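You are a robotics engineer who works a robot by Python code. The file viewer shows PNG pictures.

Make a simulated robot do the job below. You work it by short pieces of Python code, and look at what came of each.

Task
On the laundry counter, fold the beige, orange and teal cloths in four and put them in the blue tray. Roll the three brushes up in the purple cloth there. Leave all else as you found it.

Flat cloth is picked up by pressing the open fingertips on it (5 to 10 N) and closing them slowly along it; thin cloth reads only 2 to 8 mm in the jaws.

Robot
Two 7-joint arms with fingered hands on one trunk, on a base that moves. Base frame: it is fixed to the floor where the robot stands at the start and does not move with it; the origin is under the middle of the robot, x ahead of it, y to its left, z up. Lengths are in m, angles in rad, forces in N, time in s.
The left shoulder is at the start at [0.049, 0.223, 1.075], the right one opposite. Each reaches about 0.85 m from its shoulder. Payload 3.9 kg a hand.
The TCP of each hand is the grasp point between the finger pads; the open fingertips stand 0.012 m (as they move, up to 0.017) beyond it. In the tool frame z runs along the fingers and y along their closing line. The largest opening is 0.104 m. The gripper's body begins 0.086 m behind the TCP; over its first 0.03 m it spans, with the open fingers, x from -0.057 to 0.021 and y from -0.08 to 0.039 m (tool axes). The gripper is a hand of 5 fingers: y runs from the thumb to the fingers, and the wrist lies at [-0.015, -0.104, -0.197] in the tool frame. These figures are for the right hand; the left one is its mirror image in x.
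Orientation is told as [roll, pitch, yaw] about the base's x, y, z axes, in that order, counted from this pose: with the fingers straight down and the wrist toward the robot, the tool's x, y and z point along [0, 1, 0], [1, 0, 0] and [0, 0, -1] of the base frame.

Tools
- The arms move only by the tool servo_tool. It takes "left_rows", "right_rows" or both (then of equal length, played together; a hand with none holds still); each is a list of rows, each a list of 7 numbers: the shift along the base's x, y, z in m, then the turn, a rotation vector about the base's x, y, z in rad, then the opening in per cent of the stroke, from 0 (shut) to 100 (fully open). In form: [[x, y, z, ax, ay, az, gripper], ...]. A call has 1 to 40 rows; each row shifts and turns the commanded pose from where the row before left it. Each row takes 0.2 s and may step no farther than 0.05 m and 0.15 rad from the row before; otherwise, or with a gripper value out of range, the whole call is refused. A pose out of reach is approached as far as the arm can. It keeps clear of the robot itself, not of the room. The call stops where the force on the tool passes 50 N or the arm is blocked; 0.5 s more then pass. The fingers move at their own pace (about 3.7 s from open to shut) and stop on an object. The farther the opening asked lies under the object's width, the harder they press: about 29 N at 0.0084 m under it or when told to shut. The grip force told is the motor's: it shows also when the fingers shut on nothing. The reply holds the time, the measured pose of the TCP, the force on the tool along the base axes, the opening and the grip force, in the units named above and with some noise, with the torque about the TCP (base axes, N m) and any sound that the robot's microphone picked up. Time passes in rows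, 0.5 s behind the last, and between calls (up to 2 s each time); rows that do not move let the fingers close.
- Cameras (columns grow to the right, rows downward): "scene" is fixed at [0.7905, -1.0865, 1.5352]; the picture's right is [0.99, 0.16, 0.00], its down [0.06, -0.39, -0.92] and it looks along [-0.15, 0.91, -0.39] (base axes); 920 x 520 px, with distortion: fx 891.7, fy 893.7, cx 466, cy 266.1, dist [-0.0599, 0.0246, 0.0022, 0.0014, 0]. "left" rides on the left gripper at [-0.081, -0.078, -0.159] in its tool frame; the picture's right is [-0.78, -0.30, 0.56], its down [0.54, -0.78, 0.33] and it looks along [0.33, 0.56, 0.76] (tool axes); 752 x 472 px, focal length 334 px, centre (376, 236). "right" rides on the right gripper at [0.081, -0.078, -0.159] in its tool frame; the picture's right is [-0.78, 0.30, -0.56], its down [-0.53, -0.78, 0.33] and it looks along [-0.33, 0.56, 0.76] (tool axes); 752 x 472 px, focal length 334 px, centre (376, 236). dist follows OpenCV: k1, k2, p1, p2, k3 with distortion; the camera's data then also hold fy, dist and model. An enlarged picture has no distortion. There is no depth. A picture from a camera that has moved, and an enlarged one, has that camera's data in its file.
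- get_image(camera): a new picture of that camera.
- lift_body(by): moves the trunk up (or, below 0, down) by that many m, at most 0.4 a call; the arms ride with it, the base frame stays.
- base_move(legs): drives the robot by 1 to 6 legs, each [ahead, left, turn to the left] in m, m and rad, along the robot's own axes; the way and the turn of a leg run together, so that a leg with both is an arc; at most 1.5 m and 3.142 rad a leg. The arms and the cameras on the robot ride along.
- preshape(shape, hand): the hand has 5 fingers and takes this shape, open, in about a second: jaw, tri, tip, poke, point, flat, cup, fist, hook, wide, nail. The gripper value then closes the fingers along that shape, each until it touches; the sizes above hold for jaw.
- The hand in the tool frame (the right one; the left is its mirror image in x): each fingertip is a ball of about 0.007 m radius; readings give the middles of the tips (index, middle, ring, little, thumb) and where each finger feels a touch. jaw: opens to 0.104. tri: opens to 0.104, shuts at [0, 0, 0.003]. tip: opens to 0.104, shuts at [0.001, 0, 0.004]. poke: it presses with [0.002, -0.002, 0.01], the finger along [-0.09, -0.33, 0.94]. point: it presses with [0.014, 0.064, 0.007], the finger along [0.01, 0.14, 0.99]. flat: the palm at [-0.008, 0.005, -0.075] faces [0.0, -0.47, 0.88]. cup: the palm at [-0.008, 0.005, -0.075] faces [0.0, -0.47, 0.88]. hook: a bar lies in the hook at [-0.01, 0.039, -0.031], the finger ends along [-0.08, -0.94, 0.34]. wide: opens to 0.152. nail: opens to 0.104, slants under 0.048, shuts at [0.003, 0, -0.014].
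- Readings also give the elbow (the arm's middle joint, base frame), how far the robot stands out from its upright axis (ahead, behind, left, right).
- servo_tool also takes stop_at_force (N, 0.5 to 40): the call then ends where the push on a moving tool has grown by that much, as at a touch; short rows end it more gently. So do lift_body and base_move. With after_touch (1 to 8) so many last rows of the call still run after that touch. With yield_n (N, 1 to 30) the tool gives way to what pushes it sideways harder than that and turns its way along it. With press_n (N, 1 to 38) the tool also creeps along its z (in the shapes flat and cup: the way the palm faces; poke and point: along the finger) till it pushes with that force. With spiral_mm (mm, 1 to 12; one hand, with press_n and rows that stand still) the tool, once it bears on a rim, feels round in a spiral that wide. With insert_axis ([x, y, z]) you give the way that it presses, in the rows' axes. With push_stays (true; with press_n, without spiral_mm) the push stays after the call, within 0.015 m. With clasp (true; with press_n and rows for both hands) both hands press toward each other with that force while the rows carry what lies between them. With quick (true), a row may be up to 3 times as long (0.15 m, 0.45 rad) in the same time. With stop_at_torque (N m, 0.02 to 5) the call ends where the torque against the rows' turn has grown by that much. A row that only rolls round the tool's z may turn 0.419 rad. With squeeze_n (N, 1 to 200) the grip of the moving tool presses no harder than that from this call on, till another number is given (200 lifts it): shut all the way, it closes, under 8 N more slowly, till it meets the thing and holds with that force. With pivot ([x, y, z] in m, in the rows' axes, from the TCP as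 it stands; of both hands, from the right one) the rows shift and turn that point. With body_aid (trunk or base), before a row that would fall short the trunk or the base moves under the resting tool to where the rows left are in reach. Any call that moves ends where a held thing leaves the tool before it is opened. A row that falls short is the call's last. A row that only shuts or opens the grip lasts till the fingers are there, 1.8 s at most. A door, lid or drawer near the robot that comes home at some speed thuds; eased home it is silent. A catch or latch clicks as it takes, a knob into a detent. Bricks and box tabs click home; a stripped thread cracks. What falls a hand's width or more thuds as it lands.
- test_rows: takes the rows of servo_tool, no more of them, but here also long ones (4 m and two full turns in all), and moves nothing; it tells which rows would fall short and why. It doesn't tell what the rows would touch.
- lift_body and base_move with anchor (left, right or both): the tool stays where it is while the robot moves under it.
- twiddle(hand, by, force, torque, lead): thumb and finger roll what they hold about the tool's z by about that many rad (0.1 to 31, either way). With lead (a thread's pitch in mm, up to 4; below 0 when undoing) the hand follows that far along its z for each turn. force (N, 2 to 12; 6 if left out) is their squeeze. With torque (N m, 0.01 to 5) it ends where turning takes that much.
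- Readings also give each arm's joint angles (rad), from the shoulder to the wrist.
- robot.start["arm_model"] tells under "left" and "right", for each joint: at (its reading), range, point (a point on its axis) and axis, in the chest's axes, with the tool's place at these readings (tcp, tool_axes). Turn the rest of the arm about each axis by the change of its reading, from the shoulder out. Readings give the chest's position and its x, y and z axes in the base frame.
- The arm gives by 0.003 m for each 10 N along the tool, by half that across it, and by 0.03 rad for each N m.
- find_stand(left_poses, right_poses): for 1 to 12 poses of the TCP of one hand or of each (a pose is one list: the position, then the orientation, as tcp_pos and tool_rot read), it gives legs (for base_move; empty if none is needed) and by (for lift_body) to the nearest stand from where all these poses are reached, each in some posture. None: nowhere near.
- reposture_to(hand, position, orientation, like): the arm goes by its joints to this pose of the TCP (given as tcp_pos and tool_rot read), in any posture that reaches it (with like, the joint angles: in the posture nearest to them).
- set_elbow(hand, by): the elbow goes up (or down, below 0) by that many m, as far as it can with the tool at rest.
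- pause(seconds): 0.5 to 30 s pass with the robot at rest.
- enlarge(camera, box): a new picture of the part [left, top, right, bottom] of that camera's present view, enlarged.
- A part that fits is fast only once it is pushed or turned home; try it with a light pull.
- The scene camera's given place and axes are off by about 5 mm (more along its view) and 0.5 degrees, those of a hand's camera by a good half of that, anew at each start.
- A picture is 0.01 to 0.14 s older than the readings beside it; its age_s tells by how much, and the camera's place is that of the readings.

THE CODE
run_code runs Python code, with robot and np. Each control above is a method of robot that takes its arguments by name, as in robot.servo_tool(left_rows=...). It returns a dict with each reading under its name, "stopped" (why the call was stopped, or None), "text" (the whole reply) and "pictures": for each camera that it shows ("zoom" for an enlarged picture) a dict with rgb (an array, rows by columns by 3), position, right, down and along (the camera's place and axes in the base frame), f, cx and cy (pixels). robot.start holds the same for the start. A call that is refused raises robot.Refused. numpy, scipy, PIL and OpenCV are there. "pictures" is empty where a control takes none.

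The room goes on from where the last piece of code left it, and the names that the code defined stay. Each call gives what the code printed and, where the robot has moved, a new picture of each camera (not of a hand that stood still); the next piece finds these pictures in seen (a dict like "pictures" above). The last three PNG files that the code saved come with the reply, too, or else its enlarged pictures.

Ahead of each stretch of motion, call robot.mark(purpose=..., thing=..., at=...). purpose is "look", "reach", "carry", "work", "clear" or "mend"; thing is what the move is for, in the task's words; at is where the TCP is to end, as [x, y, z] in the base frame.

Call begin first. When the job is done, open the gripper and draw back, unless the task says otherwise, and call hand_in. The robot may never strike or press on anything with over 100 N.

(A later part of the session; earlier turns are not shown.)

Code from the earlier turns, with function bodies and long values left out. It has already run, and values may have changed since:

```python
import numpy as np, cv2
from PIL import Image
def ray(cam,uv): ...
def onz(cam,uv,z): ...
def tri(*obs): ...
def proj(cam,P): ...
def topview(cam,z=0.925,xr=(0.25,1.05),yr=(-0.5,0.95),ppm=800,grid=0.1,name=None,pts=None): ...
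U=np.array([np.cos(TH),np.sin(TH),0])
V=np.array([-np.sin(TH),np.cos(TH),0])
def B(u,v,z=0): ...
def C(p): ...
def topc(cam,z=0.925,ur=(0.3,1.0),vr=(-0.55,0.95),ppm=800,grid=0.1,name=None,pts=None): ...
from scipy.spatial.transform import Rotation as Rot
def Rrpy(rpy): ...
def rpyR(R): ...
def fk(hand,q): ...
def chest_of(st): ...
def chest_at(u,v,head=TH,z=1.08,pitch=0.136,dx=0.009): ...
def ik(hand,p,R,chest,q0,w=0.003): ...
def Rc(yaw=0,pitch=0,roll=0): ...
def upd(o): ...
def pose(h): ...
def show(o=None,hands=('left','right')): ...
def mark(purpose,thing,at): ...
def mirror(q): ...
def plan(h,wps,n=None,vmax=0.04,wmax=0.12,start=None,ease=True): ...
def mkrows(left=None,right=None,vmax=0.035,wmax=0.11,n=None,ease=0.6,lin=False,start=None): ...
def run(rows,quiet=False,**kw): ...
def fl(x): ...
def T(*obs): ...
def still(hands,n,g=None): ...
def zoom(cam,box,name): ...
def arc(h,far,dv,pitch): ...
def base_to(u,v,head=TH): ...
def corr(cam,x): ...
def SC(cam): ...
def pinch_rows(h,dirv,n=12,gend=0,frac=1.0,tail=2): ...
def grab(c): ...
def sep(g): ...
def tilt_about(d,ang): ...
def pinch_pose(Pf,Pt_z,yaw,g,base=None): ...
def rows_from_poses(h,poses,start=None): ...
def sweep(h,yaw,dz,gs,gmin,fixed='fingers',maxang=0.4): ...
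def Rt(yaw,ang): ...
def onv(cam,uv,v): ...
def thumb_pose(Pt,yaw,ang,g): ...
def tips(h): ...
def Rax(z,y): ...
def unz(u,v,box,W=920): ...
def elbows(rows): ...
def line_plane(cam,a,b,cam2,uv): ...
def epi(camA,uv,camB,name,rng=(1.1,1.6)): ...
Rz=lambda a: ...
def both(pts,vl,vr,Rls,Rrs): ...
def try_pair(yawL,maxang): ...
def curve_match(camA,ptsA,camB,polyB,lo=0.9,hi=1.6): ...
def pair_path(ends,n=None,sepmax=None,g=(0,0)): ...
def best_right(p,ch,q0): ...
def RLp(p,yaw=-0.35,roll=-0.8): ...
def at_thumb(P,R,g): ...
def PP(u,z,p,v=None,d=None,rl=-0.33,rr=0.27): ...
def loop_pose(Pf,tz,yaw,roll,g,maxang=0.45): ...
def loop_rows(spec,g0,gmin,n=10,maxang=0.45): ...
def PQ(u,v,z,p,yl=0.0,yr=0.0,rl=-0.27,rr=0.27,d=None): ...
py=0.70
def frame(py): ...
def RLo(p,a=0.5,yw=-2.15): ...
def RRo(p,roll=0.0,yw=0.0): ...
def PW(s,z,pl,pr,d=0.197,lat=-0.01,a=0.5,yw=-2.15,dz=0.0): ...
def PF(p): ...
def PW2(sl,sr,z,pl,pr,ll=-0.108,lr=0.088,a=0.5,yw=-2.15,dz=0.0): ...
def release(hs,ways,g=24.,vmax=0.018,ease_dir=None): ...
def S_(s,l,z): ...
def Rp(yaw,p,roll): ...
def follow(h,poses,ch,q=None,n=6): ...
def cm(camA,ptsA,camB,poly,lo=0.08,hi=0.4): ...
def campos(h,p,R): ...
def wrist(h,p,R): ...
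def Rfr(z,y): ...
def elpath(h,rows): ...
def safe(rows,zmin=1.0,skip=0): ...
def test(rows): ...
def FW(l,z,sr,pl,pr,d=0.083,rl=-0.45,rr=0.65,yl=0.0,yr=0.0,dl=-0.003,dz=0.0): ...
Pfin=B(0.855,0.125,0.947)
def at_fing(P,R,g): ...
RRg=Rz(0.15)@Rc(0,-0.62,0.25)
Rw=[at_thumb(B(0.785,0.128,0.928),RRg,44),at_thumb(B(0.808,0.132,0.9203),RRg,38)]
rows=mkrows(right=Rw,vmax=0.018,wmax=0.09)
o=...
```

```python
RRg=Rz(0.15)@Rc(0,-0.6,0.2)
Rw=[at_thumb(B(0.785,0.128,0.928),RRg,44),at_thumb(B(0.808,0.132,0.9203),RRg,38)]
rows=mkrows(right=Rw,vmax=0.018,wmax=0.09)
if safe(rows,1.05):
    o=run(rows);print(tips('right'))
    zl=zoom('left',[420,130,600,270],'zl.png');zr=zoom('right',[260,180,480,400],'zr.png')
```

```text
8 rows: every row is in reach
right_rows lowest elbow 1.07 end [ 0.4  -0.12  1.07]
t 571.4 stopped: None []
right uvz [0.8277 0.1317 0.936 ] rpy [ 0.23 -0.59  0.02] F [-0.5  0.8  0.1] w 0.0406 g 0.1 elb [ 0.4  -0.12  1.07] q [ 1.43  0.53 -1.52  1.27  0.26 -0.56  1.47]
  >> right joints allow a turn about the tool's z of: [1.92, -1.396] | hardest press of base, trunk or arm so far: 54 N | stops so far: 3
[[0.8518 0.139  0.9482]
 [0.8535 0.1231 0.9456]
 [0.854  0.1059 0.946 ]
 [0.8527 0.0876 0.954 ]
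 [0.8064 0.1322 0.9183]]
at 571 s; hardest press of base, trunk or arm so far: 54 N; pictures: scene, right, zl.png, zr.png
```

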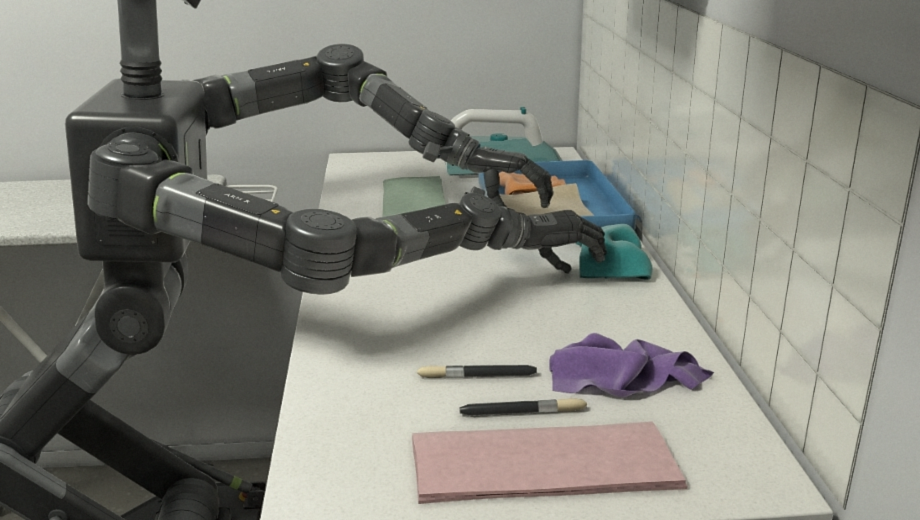

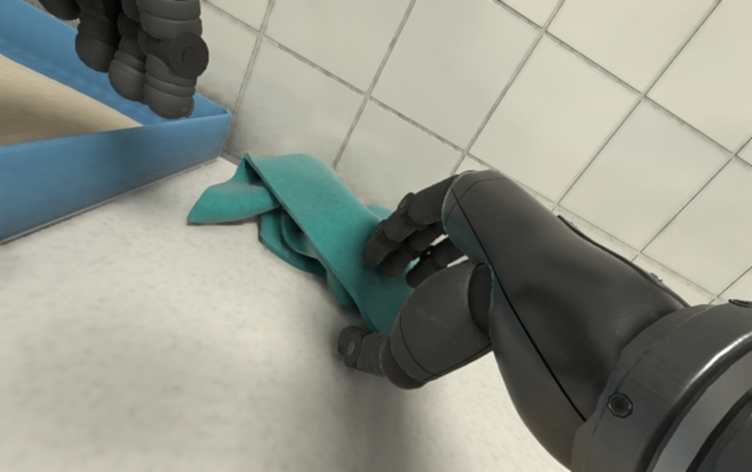

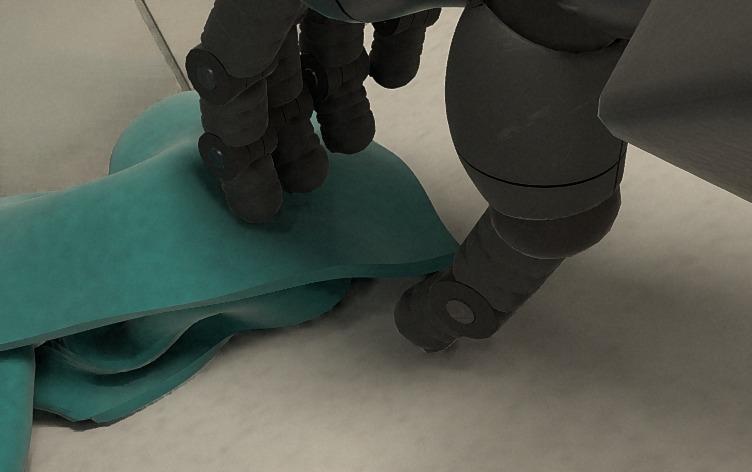

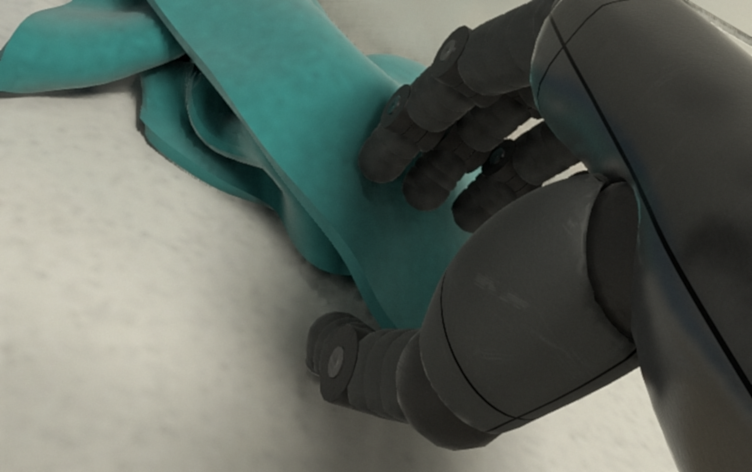

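```python
poses=[]
for t,g,pt in (((0.812,0.1315,0.9198),34,-0.64),((0.818,0.131,0.9198),31,-0.68),((0.824,0.130,0.9203),27,-0.72),((0.829,0.130,0.923),22,-0.73),((0.833,0.130,0.927),17,-0.72),((0.837,0.130,0.931),12,-0.70)):
    poses.append(at_thumb(B(*t),Rz(0.15)@Rc(0,pt,0.18),g))
p,R,_=at_thumb(B(0.841,0.130,0.936),Rz(0.15)@Rc(0,-0.68,0.18),6);poses+=[(p,R,6),(p,R,0),(p,R,0),(p,R,0)]
rows=rows_from_poses('right',poses)
if safe(rows,1.03):
    mark('work','teal cloth',p);o=run(rows,squeeze_n=14);print(tips('right'))
    zl=zoom('left',[420,130,600,270],'zl.png');zr=zoom('right',[260,180,480,400],'zr.png')
```

```text
10 rows: every row is in reach
right_rows lowest elbow 1.043 end [ 0.41 -0.11  1.06]
t 574.2 stopped: None []
right uvz [0.8471 0.1295 0.9445] rpy [ 0.24 -0.66  0.  ] F [-0.4  0.8  0.2] w 0.0056 g 13.5 elb [ 0.4  -0.11  1.06] q [ 1.39  0.5  -1.46  1.2   0.12 -0.51  1.52]
  >> left_mean force: [-0.46, -0.12, 0.48] | right_mean force: [-0.58, 0.56, 0.17] | right joints allow a turn about the tool's z of: [1.745, -1.396] | hardest press of base, trunk or arm so far: 54 N | stops so far: 3
[[0.8554 0.1376 0.9478]
 [0.8589 0.1195 0.9455]
 [0.8544 0.1025 0.9423]
 [0.8515 0.0852 0.9504]
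 [0.8419 0.1306 0.9395]]
at 574 s; hardest press of base, trunk or arm so far: 54 N; pictures: scene, right, zl.png, zr.png
```

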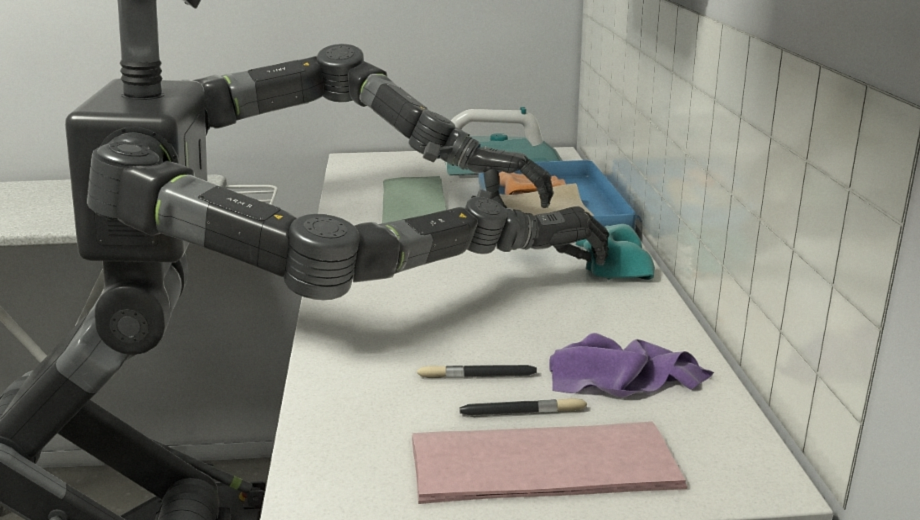

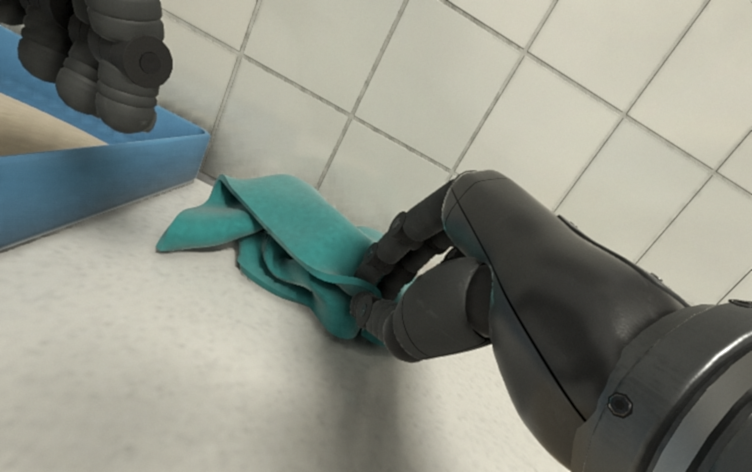

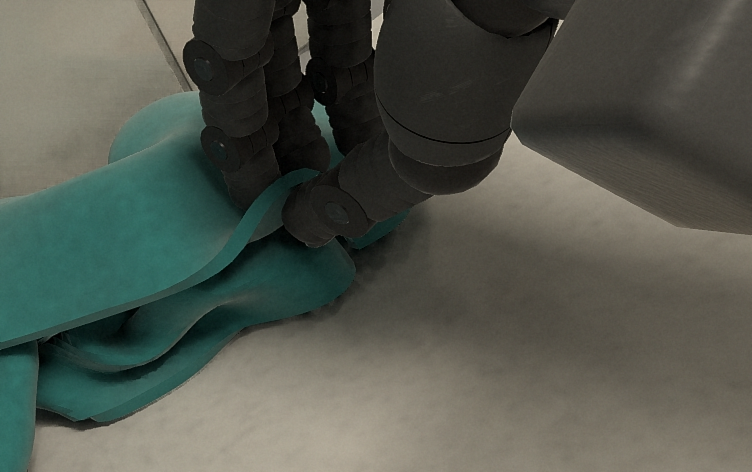

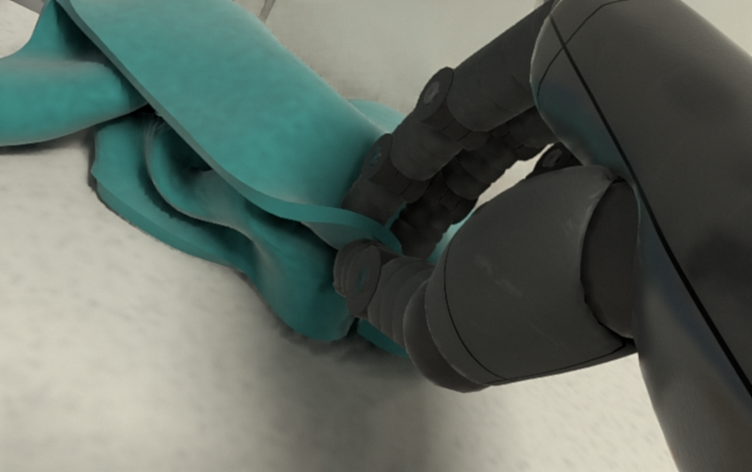

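```python
Rw=[(B(0.838,0.12,0.962),Rz(0.18)@Rc(0,-0.6,0.15),0),(B(0.79,0.07,0.98),Rz(0.25)@Rc(0,-0.5,0.12),0),(B(0.745,0.025,0.985),Rz(0.3)@Rc(0,-0.45,0.1),0)]
rows=mkrows(right=Rw,vmax=0.018)
if safe(rows,1.04):
    mark('work','teal cloth',Rw[-1][0]);o=run(rows)
    z=zoom('scene',[490,200,680,320],'z1.png');Lc=grab('left');Image.fromarray(Lc['rgb']).save('l.png')
```

```text
11 rows: every row is in reach
right_rows lowest elbow 1.075 end [ 0.33 -0.22  1.17]
t 576.9 stopped: None []
right uvz [0.7449 0.0239 0.985 ] rpy [ 0.12 -0.45  0.25] F [-0.   0.7  0.1] w 0.0036 g 14.0 elb [ 0.33 -0.22  1.17] q [ 1.85  0.9  -1.93  1.58  0.95 -0.39  0.96]
  >> right joints allow a turn about the tool's z of: [2.793, 0.0] | hardest press of base, trunk or arm so far: 54 N | stops so far: 3
at 577 s; hardest press of base, trunk or arm so far: 54 N; pictures: scene, right, z1.png, l.png
```

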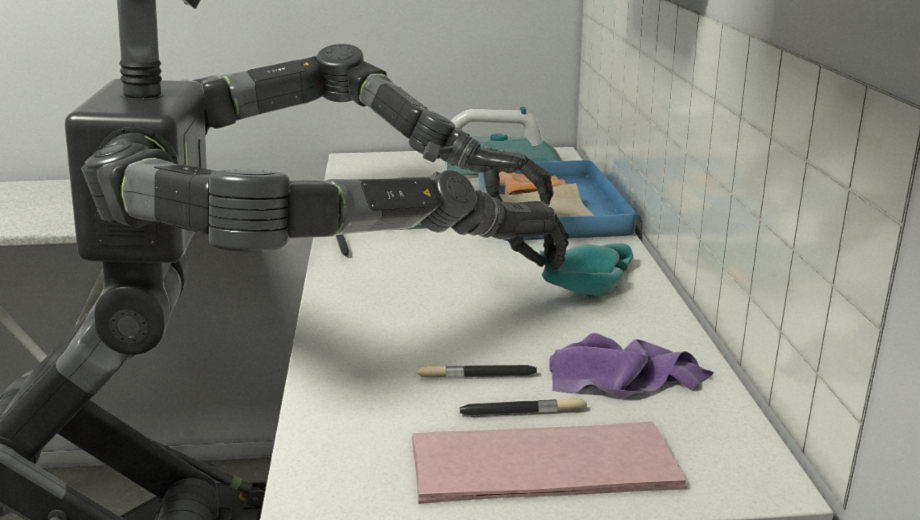

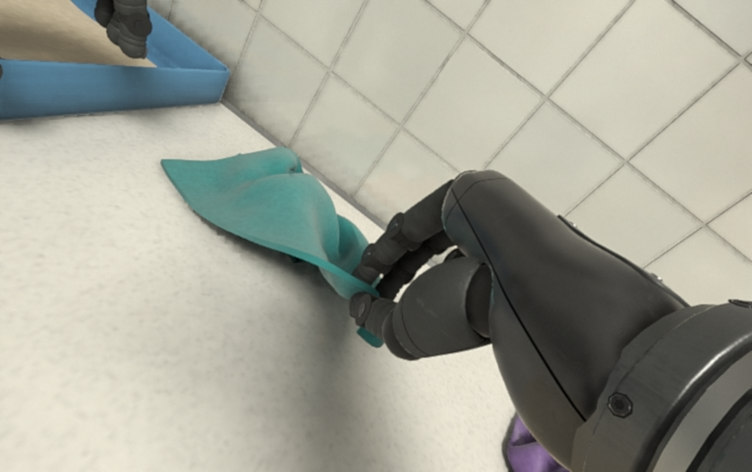

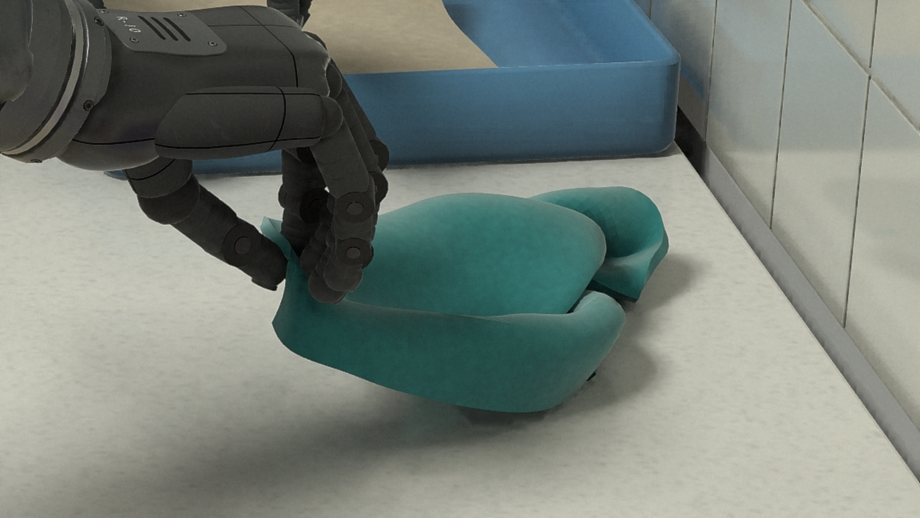

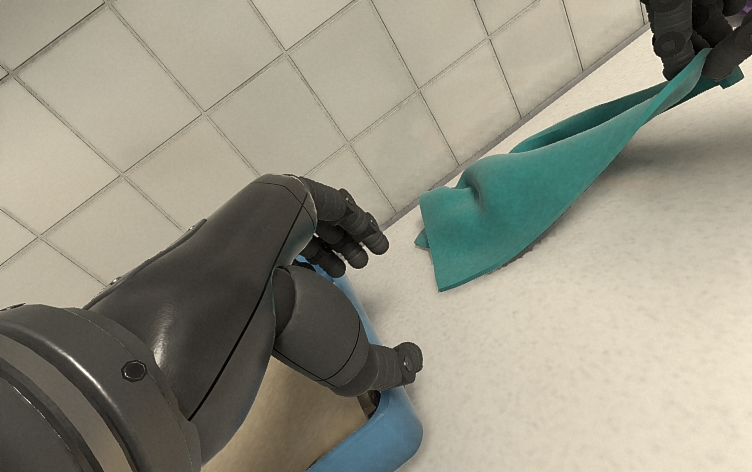

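```python
zl=zoom('left',[400,170,600,310],'zl.png');zr=zoom('right',[140,130,340,280],'zr.png')
print(T((Lc,(439,290)),(seen['right'],(162,160))))
```

```text
(array([0.8107, 0.22  , 0.918 ]), [0.0006, 0.0006])
at 577 s; hardest press of base, trunk or arm so far: 54 N; pictures: zl.png, zr.png
```

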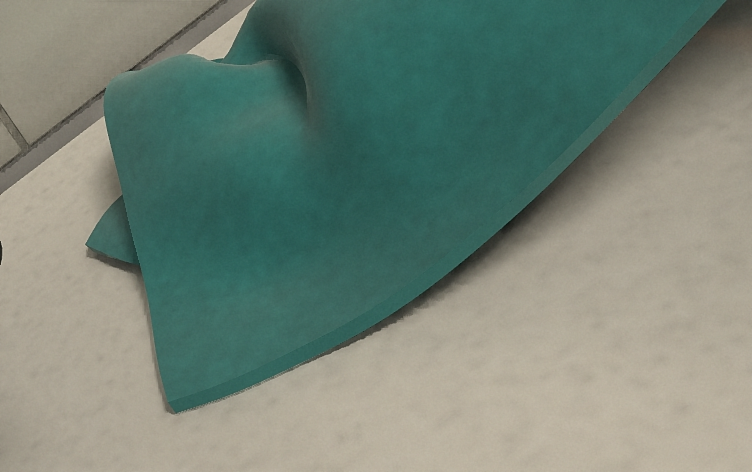

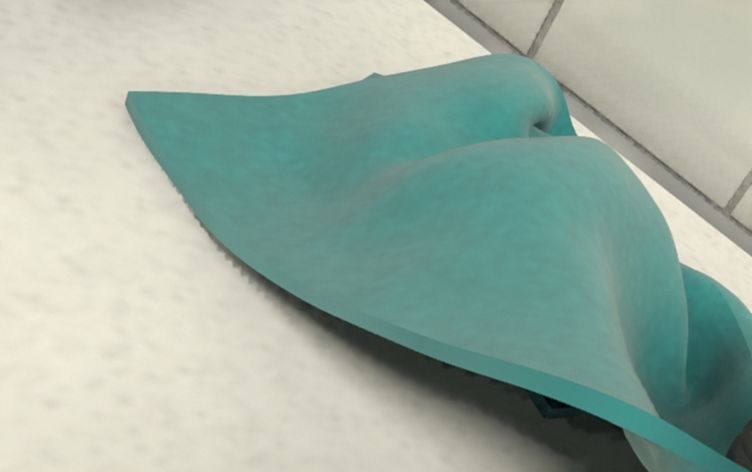

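```python
RLg=Rz(-0.4)@Rc(0,-0.58,-0.22)
Rw=[(B(0.735,0.036,1.045),Rz(0.0)@Rc(0,-0.45,-0.2),0)]
Lw=[at_thumb(B(0.745,0.205,0.945),RLg,48)]
rows=mkrows(right=Rw,left=Lw,vmax=0.016,wmax=0.08)
print(np.linalg.norm(campos('left',*Lw[-1][:2])-campos('right',*Rw[-1][:2])))
if safe(rows,1.06):
    mark('reach','teal cloth',Lw[-1][0]);o=run(rows)
    z=zoom('scene',[490,190,680,310],'z1.png')
```

```text
0.09439112520328456
7 rows: every row is in reach
left_rows lowest elbow 1.128 end [0.43 0.55 1.13]
right_rows lowest elbow 1.172 end [ 0.36 -0.18  1.21]
t 580.0 stopped: None []
left uvz [0.7695 0.2005 0.9652] rpy [-0.26 -0.57 -0.26] F [-0.7 -0.4  0.4] w 0.0508 g 0.1 elb [0.43 0.56 1.13] q [ 1.62  0.31 -1.77  1.34  0.35 -0.55  1.64]
right uvz [0.7351 0.0361 1.0456] rpy [-0.22 -0.43  0.1 ] F [-0.8  0.6  0.1] w 0.0036 g 14.6 elb [ 0.36 -0.18  1.21] q [ 1.95  0.75 -1.86  1.72  0.7  -1.04  1.18]
  >> left joints allow a turn about the tool's z of: [1.571, -1.92] | right joints allow a turn about the tool's z of: [2.618, -2.443] | hardest press of base, trunk or arm so far: 54 N | stops so far: 3
at 580 s; hardest press of base, trunk or arm so far: 54 N; pictures: scene, right, left, z1.png
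```

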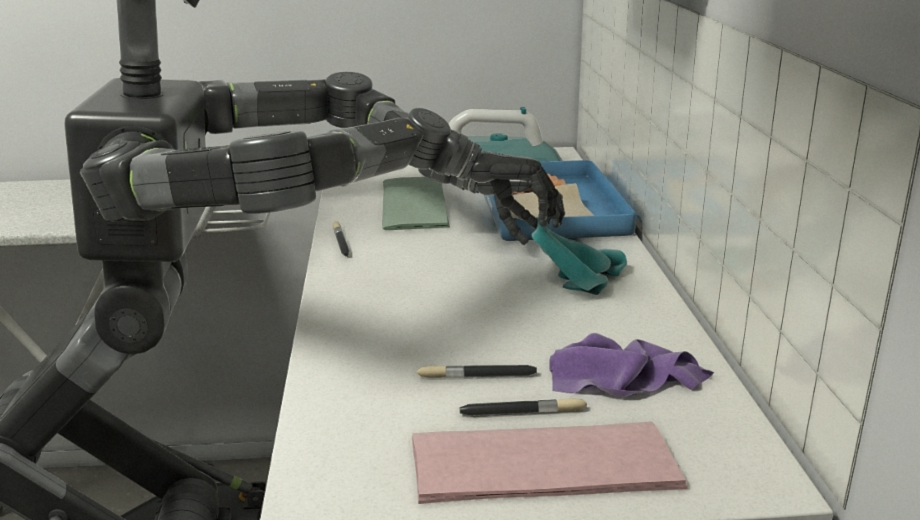

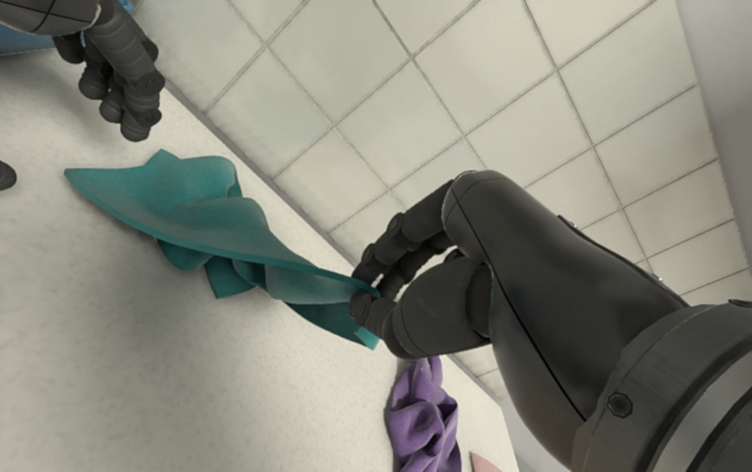

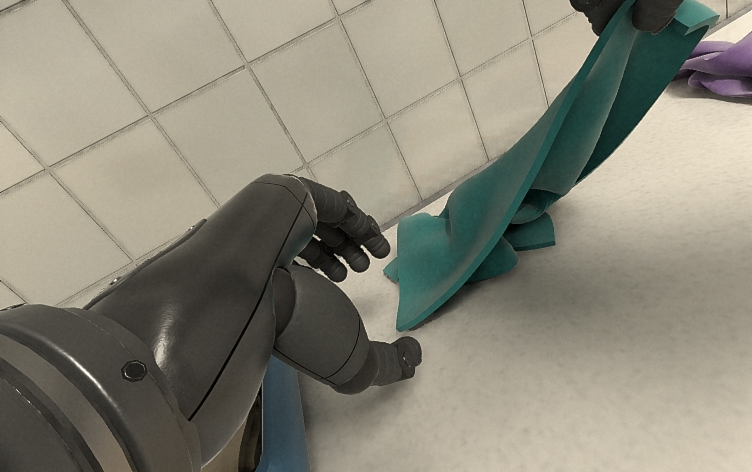

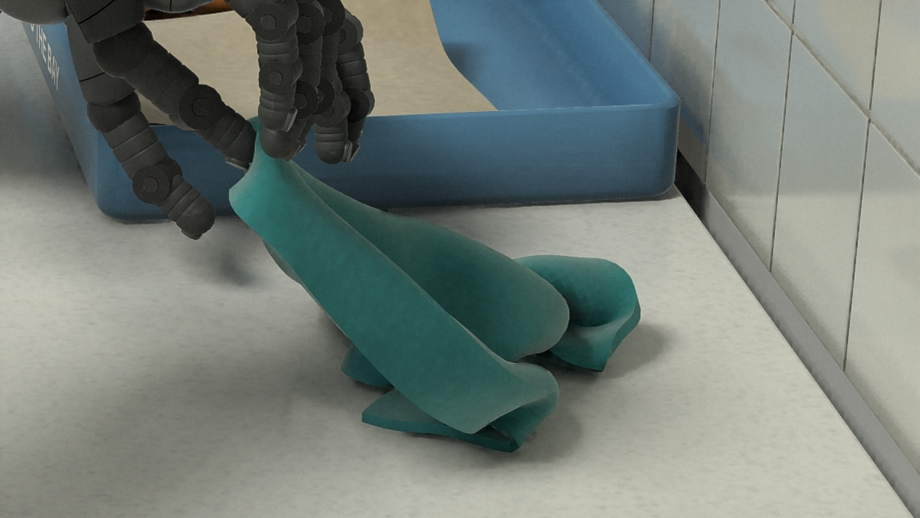

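```python
Lc=seen['left'];Rr_=seen['right']
zl=zoom('left',[370,200,570,345],'zl.png');zr=zoom('right',[50,130,270,290],'zr.png')
print(T((Lc,(398,329)),(Rr_,(65,173))))
print(curve_match(Lc,[(415,321),(430,309),(450,291),(470,270),(495,237),(520,196)],Rr_,[(65,173),(80,193),(105,212),(135,226),(170,239),(220,252),(280,262),(350,281)],0.12,0.4))
```

```text
(array([0.7909, 0.2015, 0.9228]), [0.0005, 0.0005])
[[0.783 0.189 0.926 0.138]
 [0.774 0.178 0.935 0.024]
 [0.767 0.163 0.944 0.12 ]
 [0.772 0.145 0.945 0.09 ]
 [0.796 0.109 0.939 0.044]
 [0.902 0.012 0.893 2.108]]
at 580 s; hardest press of base, trunk or arm so far: 54 N; pictures: zl.png, zr.png
```

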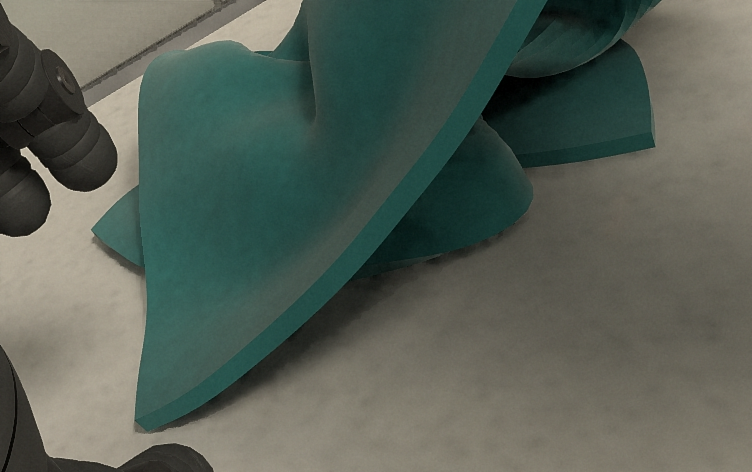

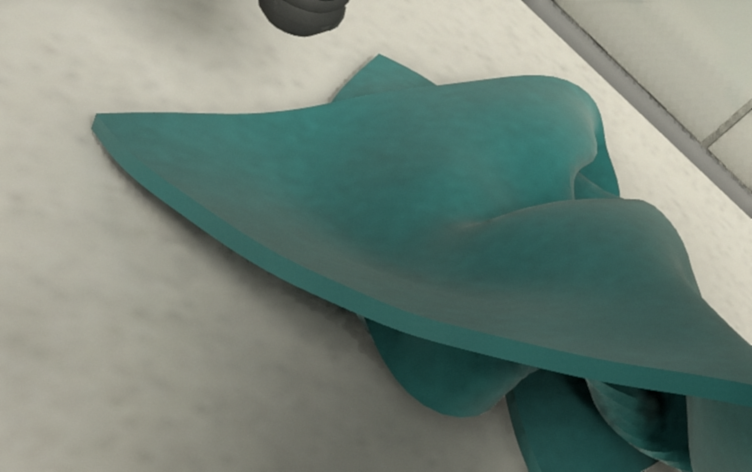

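```python
print(np.round(C(onz(zl,(360,278),0.913)),3),np.round(C(onz(zl,(145,270),0.913)),3))
spec={'left':(B(0.798,0.168,0.934),0.9199,-0.48,-0.15)}
first,r2=loop_rows(spec,44,12,n=9,maxang=0.5)
p1,R1=first['left']
r1=mkrows(left=[(p1+B(-0.004,0.004,0.018),R1,46),(p1,R1,44)],vmax=0.014,wmax=0.08)
al={'left_rows':r1['left_rows']+r2['left_rows']}
print(np.linalg.norm(campos('left',p1,R1)-campos('right',*pose('right'))))
if safe(al,1.06):
    mark('reach','teal cloth',p1);o=run(r1);print(tips('left'))
    zl=zoom('left',[300,170,560,400],'zl.png');zr=zoom('right',[10,110,270,290],'zr.png')
```

```text
[0.802 0.142 0.913] [0.854 0.178 0.913]
0.08832900122906515
18 rows: every row is in reach
left_rows lowest elbow 1.11 end [0.44 0.51 1.11]
t 581.9 stopped: None []
left uvz [0.772  0.1808 0.9304] rpy [-0.15 -0.25 -0.44] F [-0.7 -0.4  0.4] w 0.046 g 0.0 elb [0.44 0.49 1.17] q [ 1.78  0.09 -2.02  0.99  1.5  -0.43  0.73]
  >> left joints allow a turn about the tool's z of: [0.0, -1.222] | hardest press of base, trunk or arm so far: 54 N | stops so far: 3
[[0.7958 0.1617 0.9351]
 [0.804  0.1771 0.9321]
 [0.8108 0.1919 0.9339]
 [0.8181 0.2081 0.9441]
 [0.7466 0.1928 0.9197]]
at 582 s; hardest press of base, trunk or arm so far: 54 N; pictures: scene, left, zl.png, zr.png
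```

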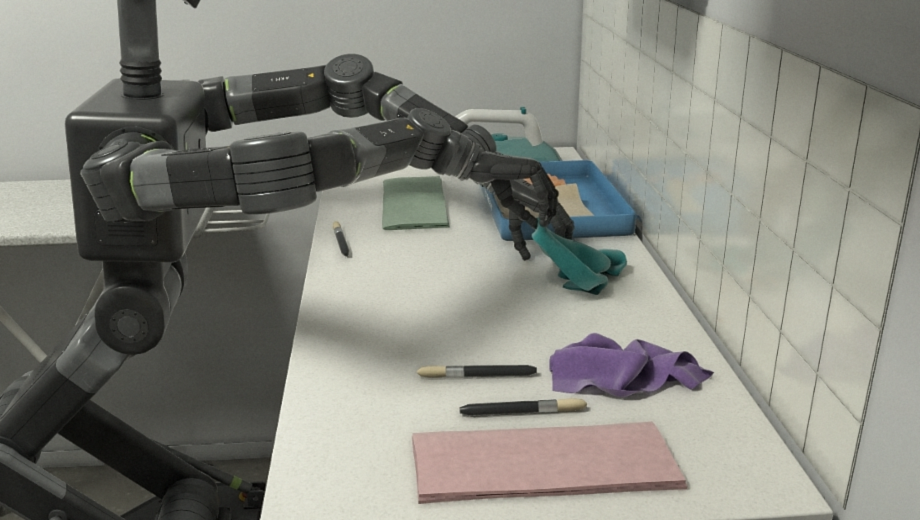

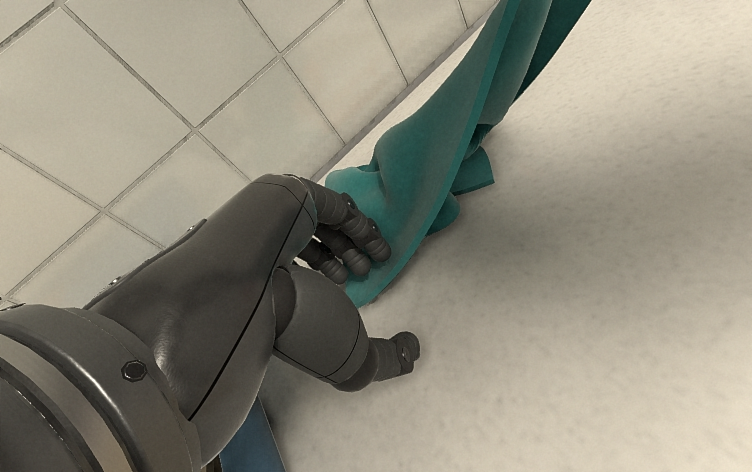

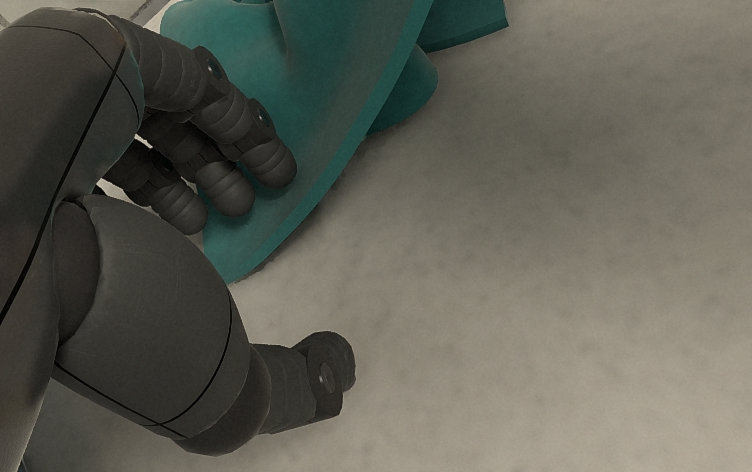

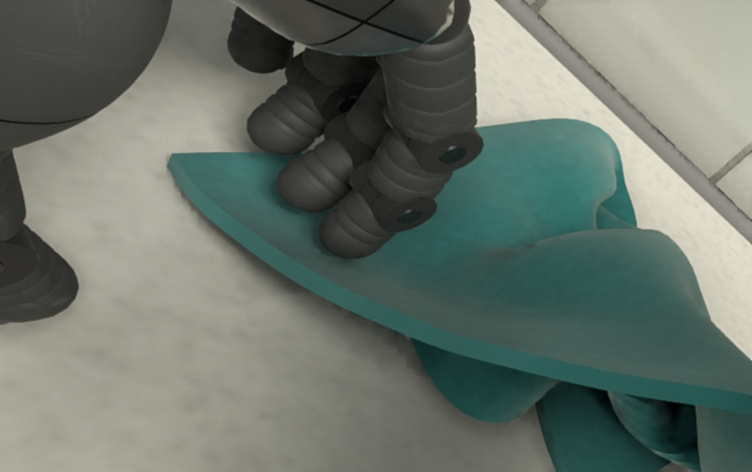

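```python
poses=[]
gs=np.linspace(44,0,11)[1:]
for i,g in enumerate(gs):
    Pf=[B(0.800,0.167,0.939),B(0.805,0.1645,0.939),B(0.807,0.1635,0.936)][i] if i<3 else B(0.807,0.1635,0.934)
    poses.append((*loop_pose(Pf,0.9199,-0.48,-0.15,max(g,12),0.5),g))
rows=rows_from_poses('left',poses+[poses[-1]]*2)
if safe(rows,1.06):
    mark('work','teal cloth',poses[-1][0]);o=run(rows,squeeze_n=14);print(tips('left'),np.linalg.norm(pose('left')[0]-pose('right')[0]))
    zl=zoom('left',[300,170,560,400],'zl.png');zr=zoom('right',[10,110,270,290],'zr.png')
```

```text
12 rows: every row is in reach
left_rows lowest elbow 1.109 end [0.44 0.5  1.11]
t 585.1 stopped: None []
left uvz [0.7943 0.1694 0.9308] rpy [-0.17 -0.49 -0.4 ] F [-0.7 -0.6  0.5] w 0.0044 g 13.5 elb [0.44 0.5  1.13] q [ 1.65  0.13 -1.9   1.03  0.68 -0.34  1.35]
  >> left_mean force: [-0.65, -0.82, 0.46] | right_mean force: [-0.7, 0.42, -0.11] | left joints allow a turn about the tool's z of: [0.873, -1.396] | hardest press of base, trunk or arm so far: 54 N | stops so far: 3
[[0.8004 0.16   0.9323]
 [0.8063 0.1752 0.9297]
 [0.8107 0.1917 0.9279]
 [0.814  0.2093 0.9385]
 [0.7896 0.1694 0.9275]] 0.18525458158976796
at 585 s; hardest press of base, trunk or arm so far: 54 N; pictures: scene, left, zl.png, zr.png
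```

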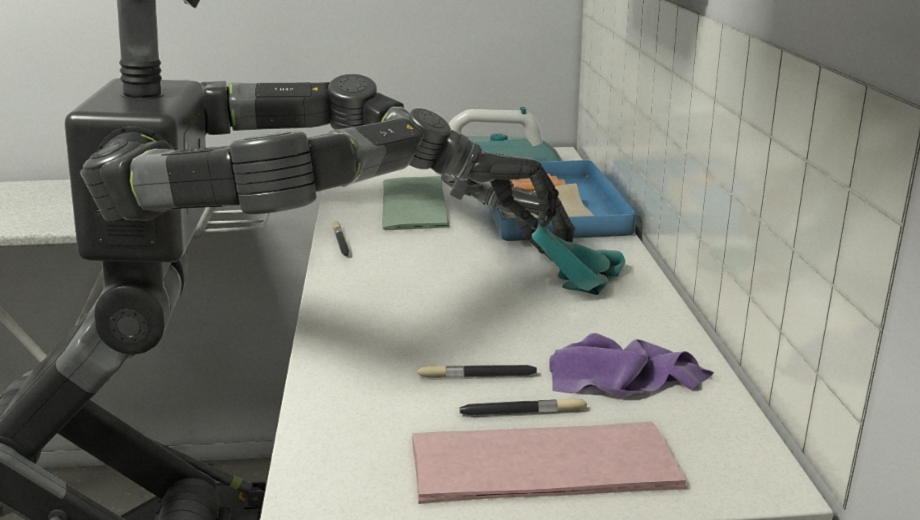

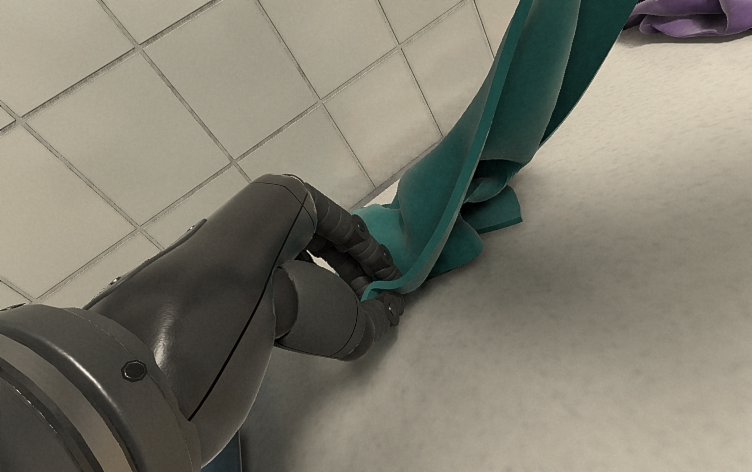

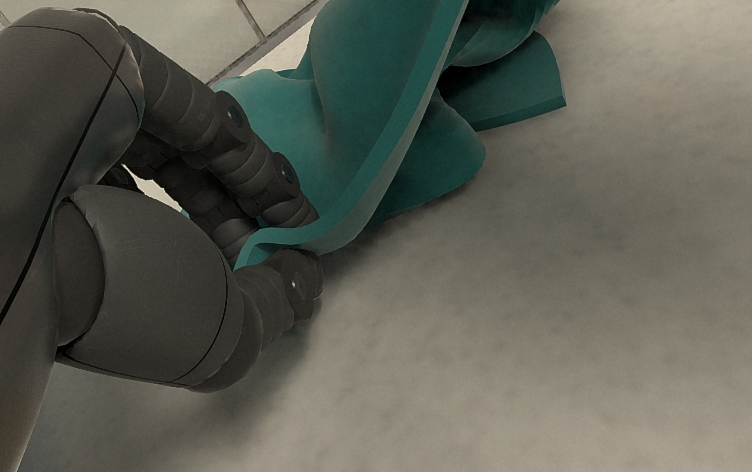

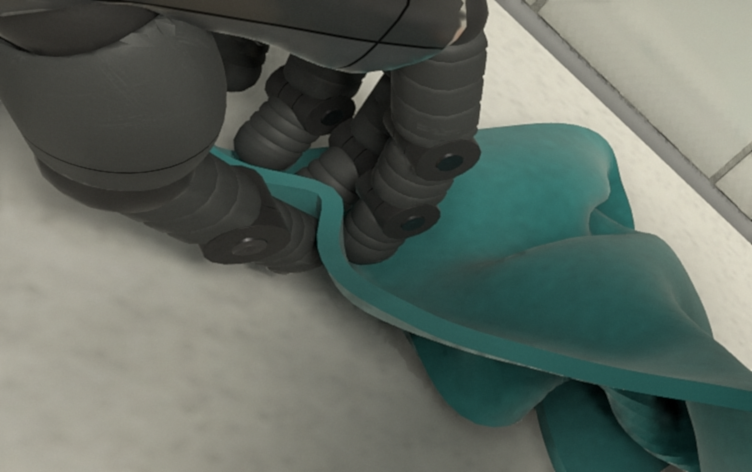

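```python
def TW(sl,sr,z,pl,pr,yl=-0.4,rl=-0.1,ll=-0.103,lr=0.087,dz=0.0,rr=0.0):
    L=S_(sl,ll,z-dz/2);Rr=S_(sr,lr,z+dz/2)
    return ((L+Rr)/2,Rr-L,Rz(py)@Rot.from_rotvec(pl*V).as_matrix()@Rot.from_rotvec(rl*U).as_matrix()@Rc(yl,0,0),Rp(py,pr,rr))
for yl,rl in ((-0.3,-0.1),(-0.5,-0.1),(-0.5,-0.3),(-0.7,-0.2)):
    k=dict(yl=yl,rl=rl)
    ends=[(B(0.75,0.11,1.10),B(-0.02,-0.187,0.02),Rp(-0.15,-0.45,-0.1),Rp(0.15,-0.4,-0.05)),TW(0.05,0.05,1.21,-0.2,-0.2,**k),TW(0.055,0.055,1.16,-0.2,-0.2,**k),TW(-0.10,-0.10,1.07,-0.25,-0.35,**k),TW(-0.185,-0.185,1.005,-0.25,-0.4,**k),TW(-0.10,-0.10,1.005,0.05,0.1,**k),TW(-0.03,-0.03,0.95,0.3,0.33,**k),TW(0.025,0.025,0.96,0.3,0.33,**k)]
    Lw,Rw=pair_path(ends);rows=mkrows(left=Lw,right=Rw,vmax=0.04,wmax=0.14)
    print(yl,rl);safe(rows)
```

```text
-0.3 -0.1
32 rows: left hand would fall short: row 21 (row 21: the arm would meet the robot's body; short by 0.028 m and 0.0 rad; another posture of the arm reaches the last pose; with body_aid the robot looks for a place from which the rows are in reach)
left_rows lowest elbow 1.14 end [0.44 0.52 1.15]
right_rows lowest elbow 1.157 end [ 0.42 -0.08  1.17]
-0.5 -0.1
32 rows: every row is in reach
left_rows lowest elbow 1.128 end [0.44 0.54 1.13]
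right_rows lowest elbow 1.157 end [ 0.42 -0.08  1.17]
-0.5 -0.3
32 rows: every row is in reach
left_rows lowest elbow 1.14 end [0.43 0.57 1.2 ]
right_rows lowest elbow 1.157 end [ 0.42 -0.08  1.17]
-0.7 -0.2
32 rows: every row is in reach
left_rows lowest elbow 1.14 end [0.42 0.57 1.21]
right_rows lowest elbow 1.157 end [ 0.42 -0.08  1.17]
at 585 s; hardest press of base, trunk or arm so far: 54 N; pictures: scene
```

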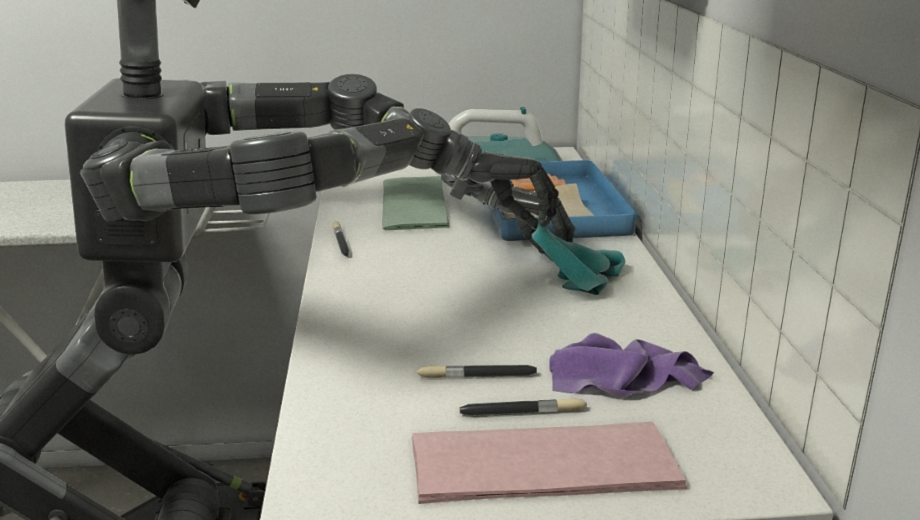

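```python
k=dict(yl=-0.45,rl=-0.1,ll=-0.102,lr=0.086)
ends=[(B(0.755,0.11,1.06),B(-0.04,-0.175,0.05),Rp(-0.3,-0.48,-0.15),Rp(0.05,-0.42,-0.12)),(B(0.725,0.125,1.16),B(0.04,-0.183,0.01),Rp(0.0,-0.35,-0.1),Rp(0.35,-0.3,-0.03)),TW(0.045,0.045,1.21,-0.2,-0.2,**k)]
Lw,Rw=pair_path(ends);rows=mkrows(left=Lw,right=Rw,vmax=0.026,wmax=0.1)
if safe(rows,1.08):
    mark('work','teal cloth',Lw[-1][0]);o=run(rows)
    z=zoom('scene',[400,40,600,300],'z1.png')
```

```text
16 rows: every row is in reach
left_rows lowest elbow 1.138 end [0.36 0.48 1.35]
right_rows lowest elbow 1.207 end [ 0.39 -0.12  1.25]
t 588.9 stopped: None []
left uvz [0.6173 0.2175 1.2104] rpy [-0.   -0.22  0.24] F [-0.4 -0.5  0. ] w 0.0036 g 13.8 elb [0.36 0.48 1.35] q [ 2.36  0.08 -1.73  1.38  1.43 -1.55  1.48]
right uvz [0.7387 0.0745 1.2101] rpy [ 0.   -0.21  0.7 ] F [-0.6  0.8  0. ] w 0.0034 g 14.4 elb [ 0.38 -0.12  1.25] q [ 2.06  0.54 -1.51  0.93  1.93 -1.18 -0.27]
  >> left joints allow a turn about the tool's z of: [2.269, -0.873] | right joints allow a turn about the tool's z of: [1.92, -0.524] | hardest press of base, trunk or arm so far: 54 N | stops so far: 3
at 590 s; hardest press of base, trunk or arm so far: 54 N; pictures: scene, right, left, z1.png
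```

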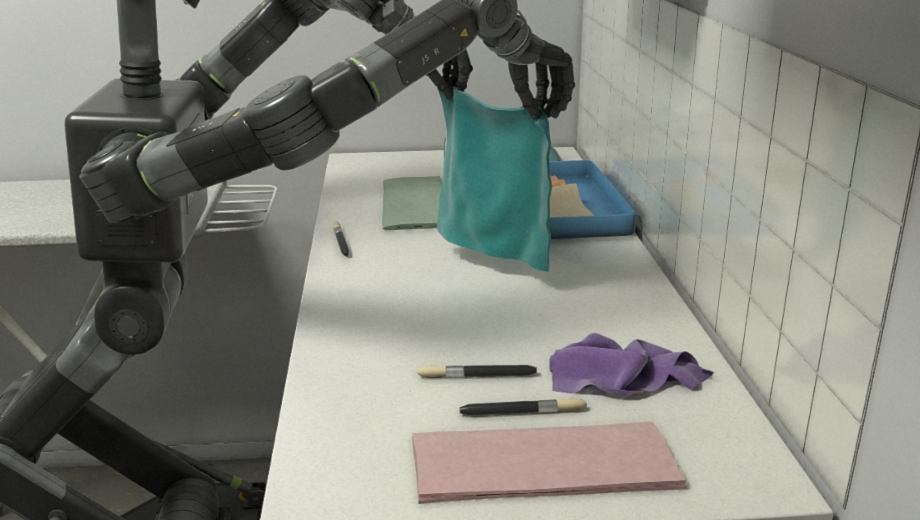

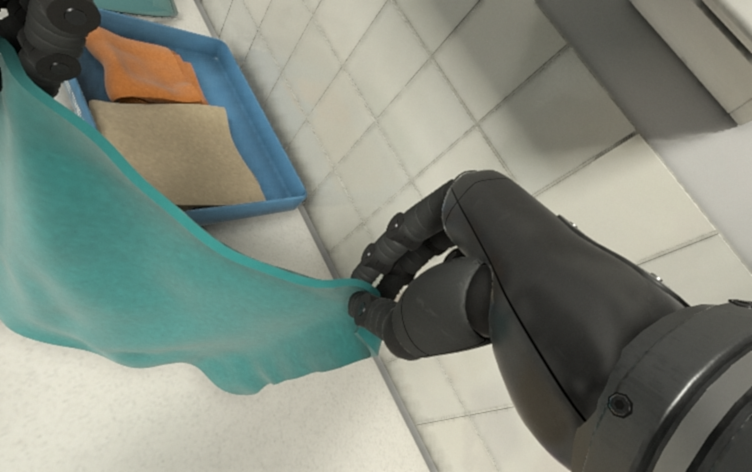

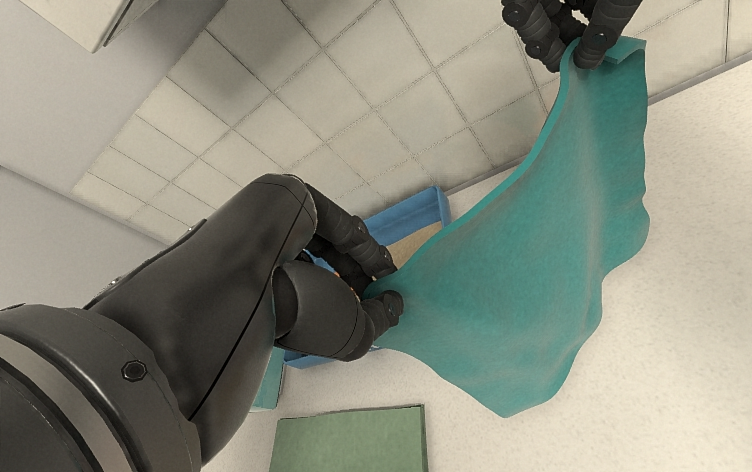

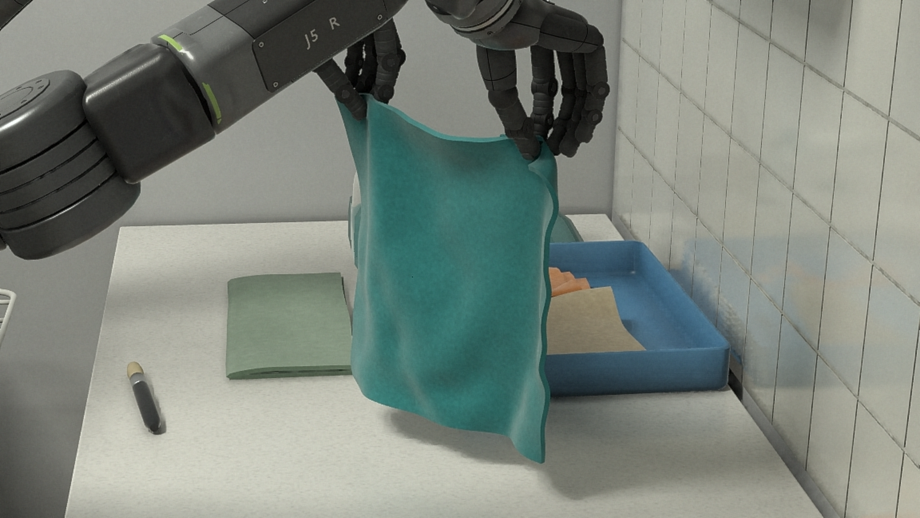

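```python
sc=SC(z);Lc=seen['left'];Rr_=seen['right']
bl,e1=tri((sc,(353,372)),(Lc,(503,417)));br,e2=tri((sc,(543,462)),(Rr_,(268,384)),(Lc,(648,228)))
print(PF(bl),e1,PF(br),e2,np.linalg.norm(bl-br))
E=curve_match(sc,[(385,104),(410,121),(440,135),(470,140),(500,139)],Rr_,[(10,55),(40,95),(90,130),(140,182),(190,225),(230,255),(290,274),(350,282)],1.0,1.6)
E=np.array([PF(B(*r[:3])) for r in E]);print(E)
zl=zoom('left',[540,10,680,110],'zl.png')
```

```text
[ 0.0512 -0.1362  0.9582] [0.0053, 0.0053] [0.049  0.113  0.9555] [0.017, 0.0178, 0.0008] 0.24921834819005725
[[ 0.0455 -0.082   1.211 ]
 [ 0.0451 -0.0535  1.201 ]
 [ 0.0345 -0.0115  1.199 ]
 [ 0.0345  0.0212  1.2   ]
 [ 0.0388  0.0471  1.205 ]]
at 592 s; hardest press of base, trunk or arm so far: 54 N; pictures: zl.png
```

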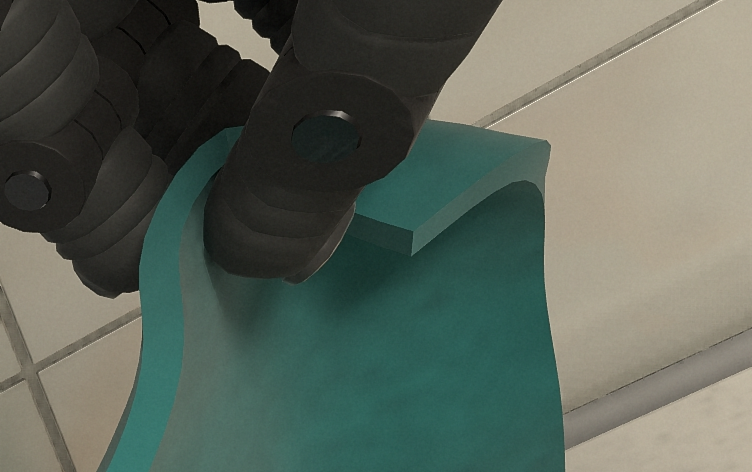

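```python
k=dict(rl=-0.1,ll=-0.105,lr=0.088)
ends=[TW(0.058,0.058,1.168,-0.2,-0.2,yl=-0.45,**k),TW(0.012,0.012,1.15,-0.22,-0.25,yl=-0.45,**k),TW(-0.04,-0.04,1.118,-0.25,-0.3,yl=-0.47,**k),TW(-0.10,-0.10,1.072,-0.25,-0.35,yl=-0.5,**k),TW(-0.152,-0.152,1.032,-0.25,-0.4,yl=-0.52,**k),TW(-0.19,-0.19,1.005,-0.25,-0.4,yl=-0.55,**k)]
Lw,Rw=pair_path(ends);rows=mkrows(left=Lw,right=Rw,vmax=0.02,wmax=0.09)
if safe(rows,1.08):
    mark('work','teal cloth',Lw[-1][0]);o=run(rows)
    z=zoom('scene',[330,200,570,340],'z1.png')
```

```text
20 rows: every row is in reach
left_rows lowest elbow 1.201 end [0.41 0.34 1.2 ]
right_rows lowest elbow 1.166 end [ 0.15 -0.3   1.14]
t 598.0 stopped: None []
left uvz [0.4366 0.0691 1.0051] rpy [ 0.05 -0.27  0.14] F [-0.4 -0.6  0. ] w 0.0036 g 14.3 elb [0.4  0.33 1.22] q [ 1.94 -0.38 -1.62  1.68  1.09 -1.92  2.09]
right uvz [ 0.5596 -0.0784  1.0052] rpy [-0.01 -0.4   0.7 ] F [-0.7  1.1  0. ] w 0.0032 g 13.9 elb [ 0.15 -0.3   1.14] q [ 1.66  1.52 -1.55  1.93  2.01 -0.63 -0.51]
  >> left joints allow a turn about the tool's z of: [3.316, 0.0] | right joints allow a turn about the tool's z of: [0.175, -2.793] | hardest press of base, trunk or arm so far: 54 N | stops so far: 3
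at 598 s; hardest press of base, trunk or arm so far: 54 N; pictures: scene, right, left, z1.png
```

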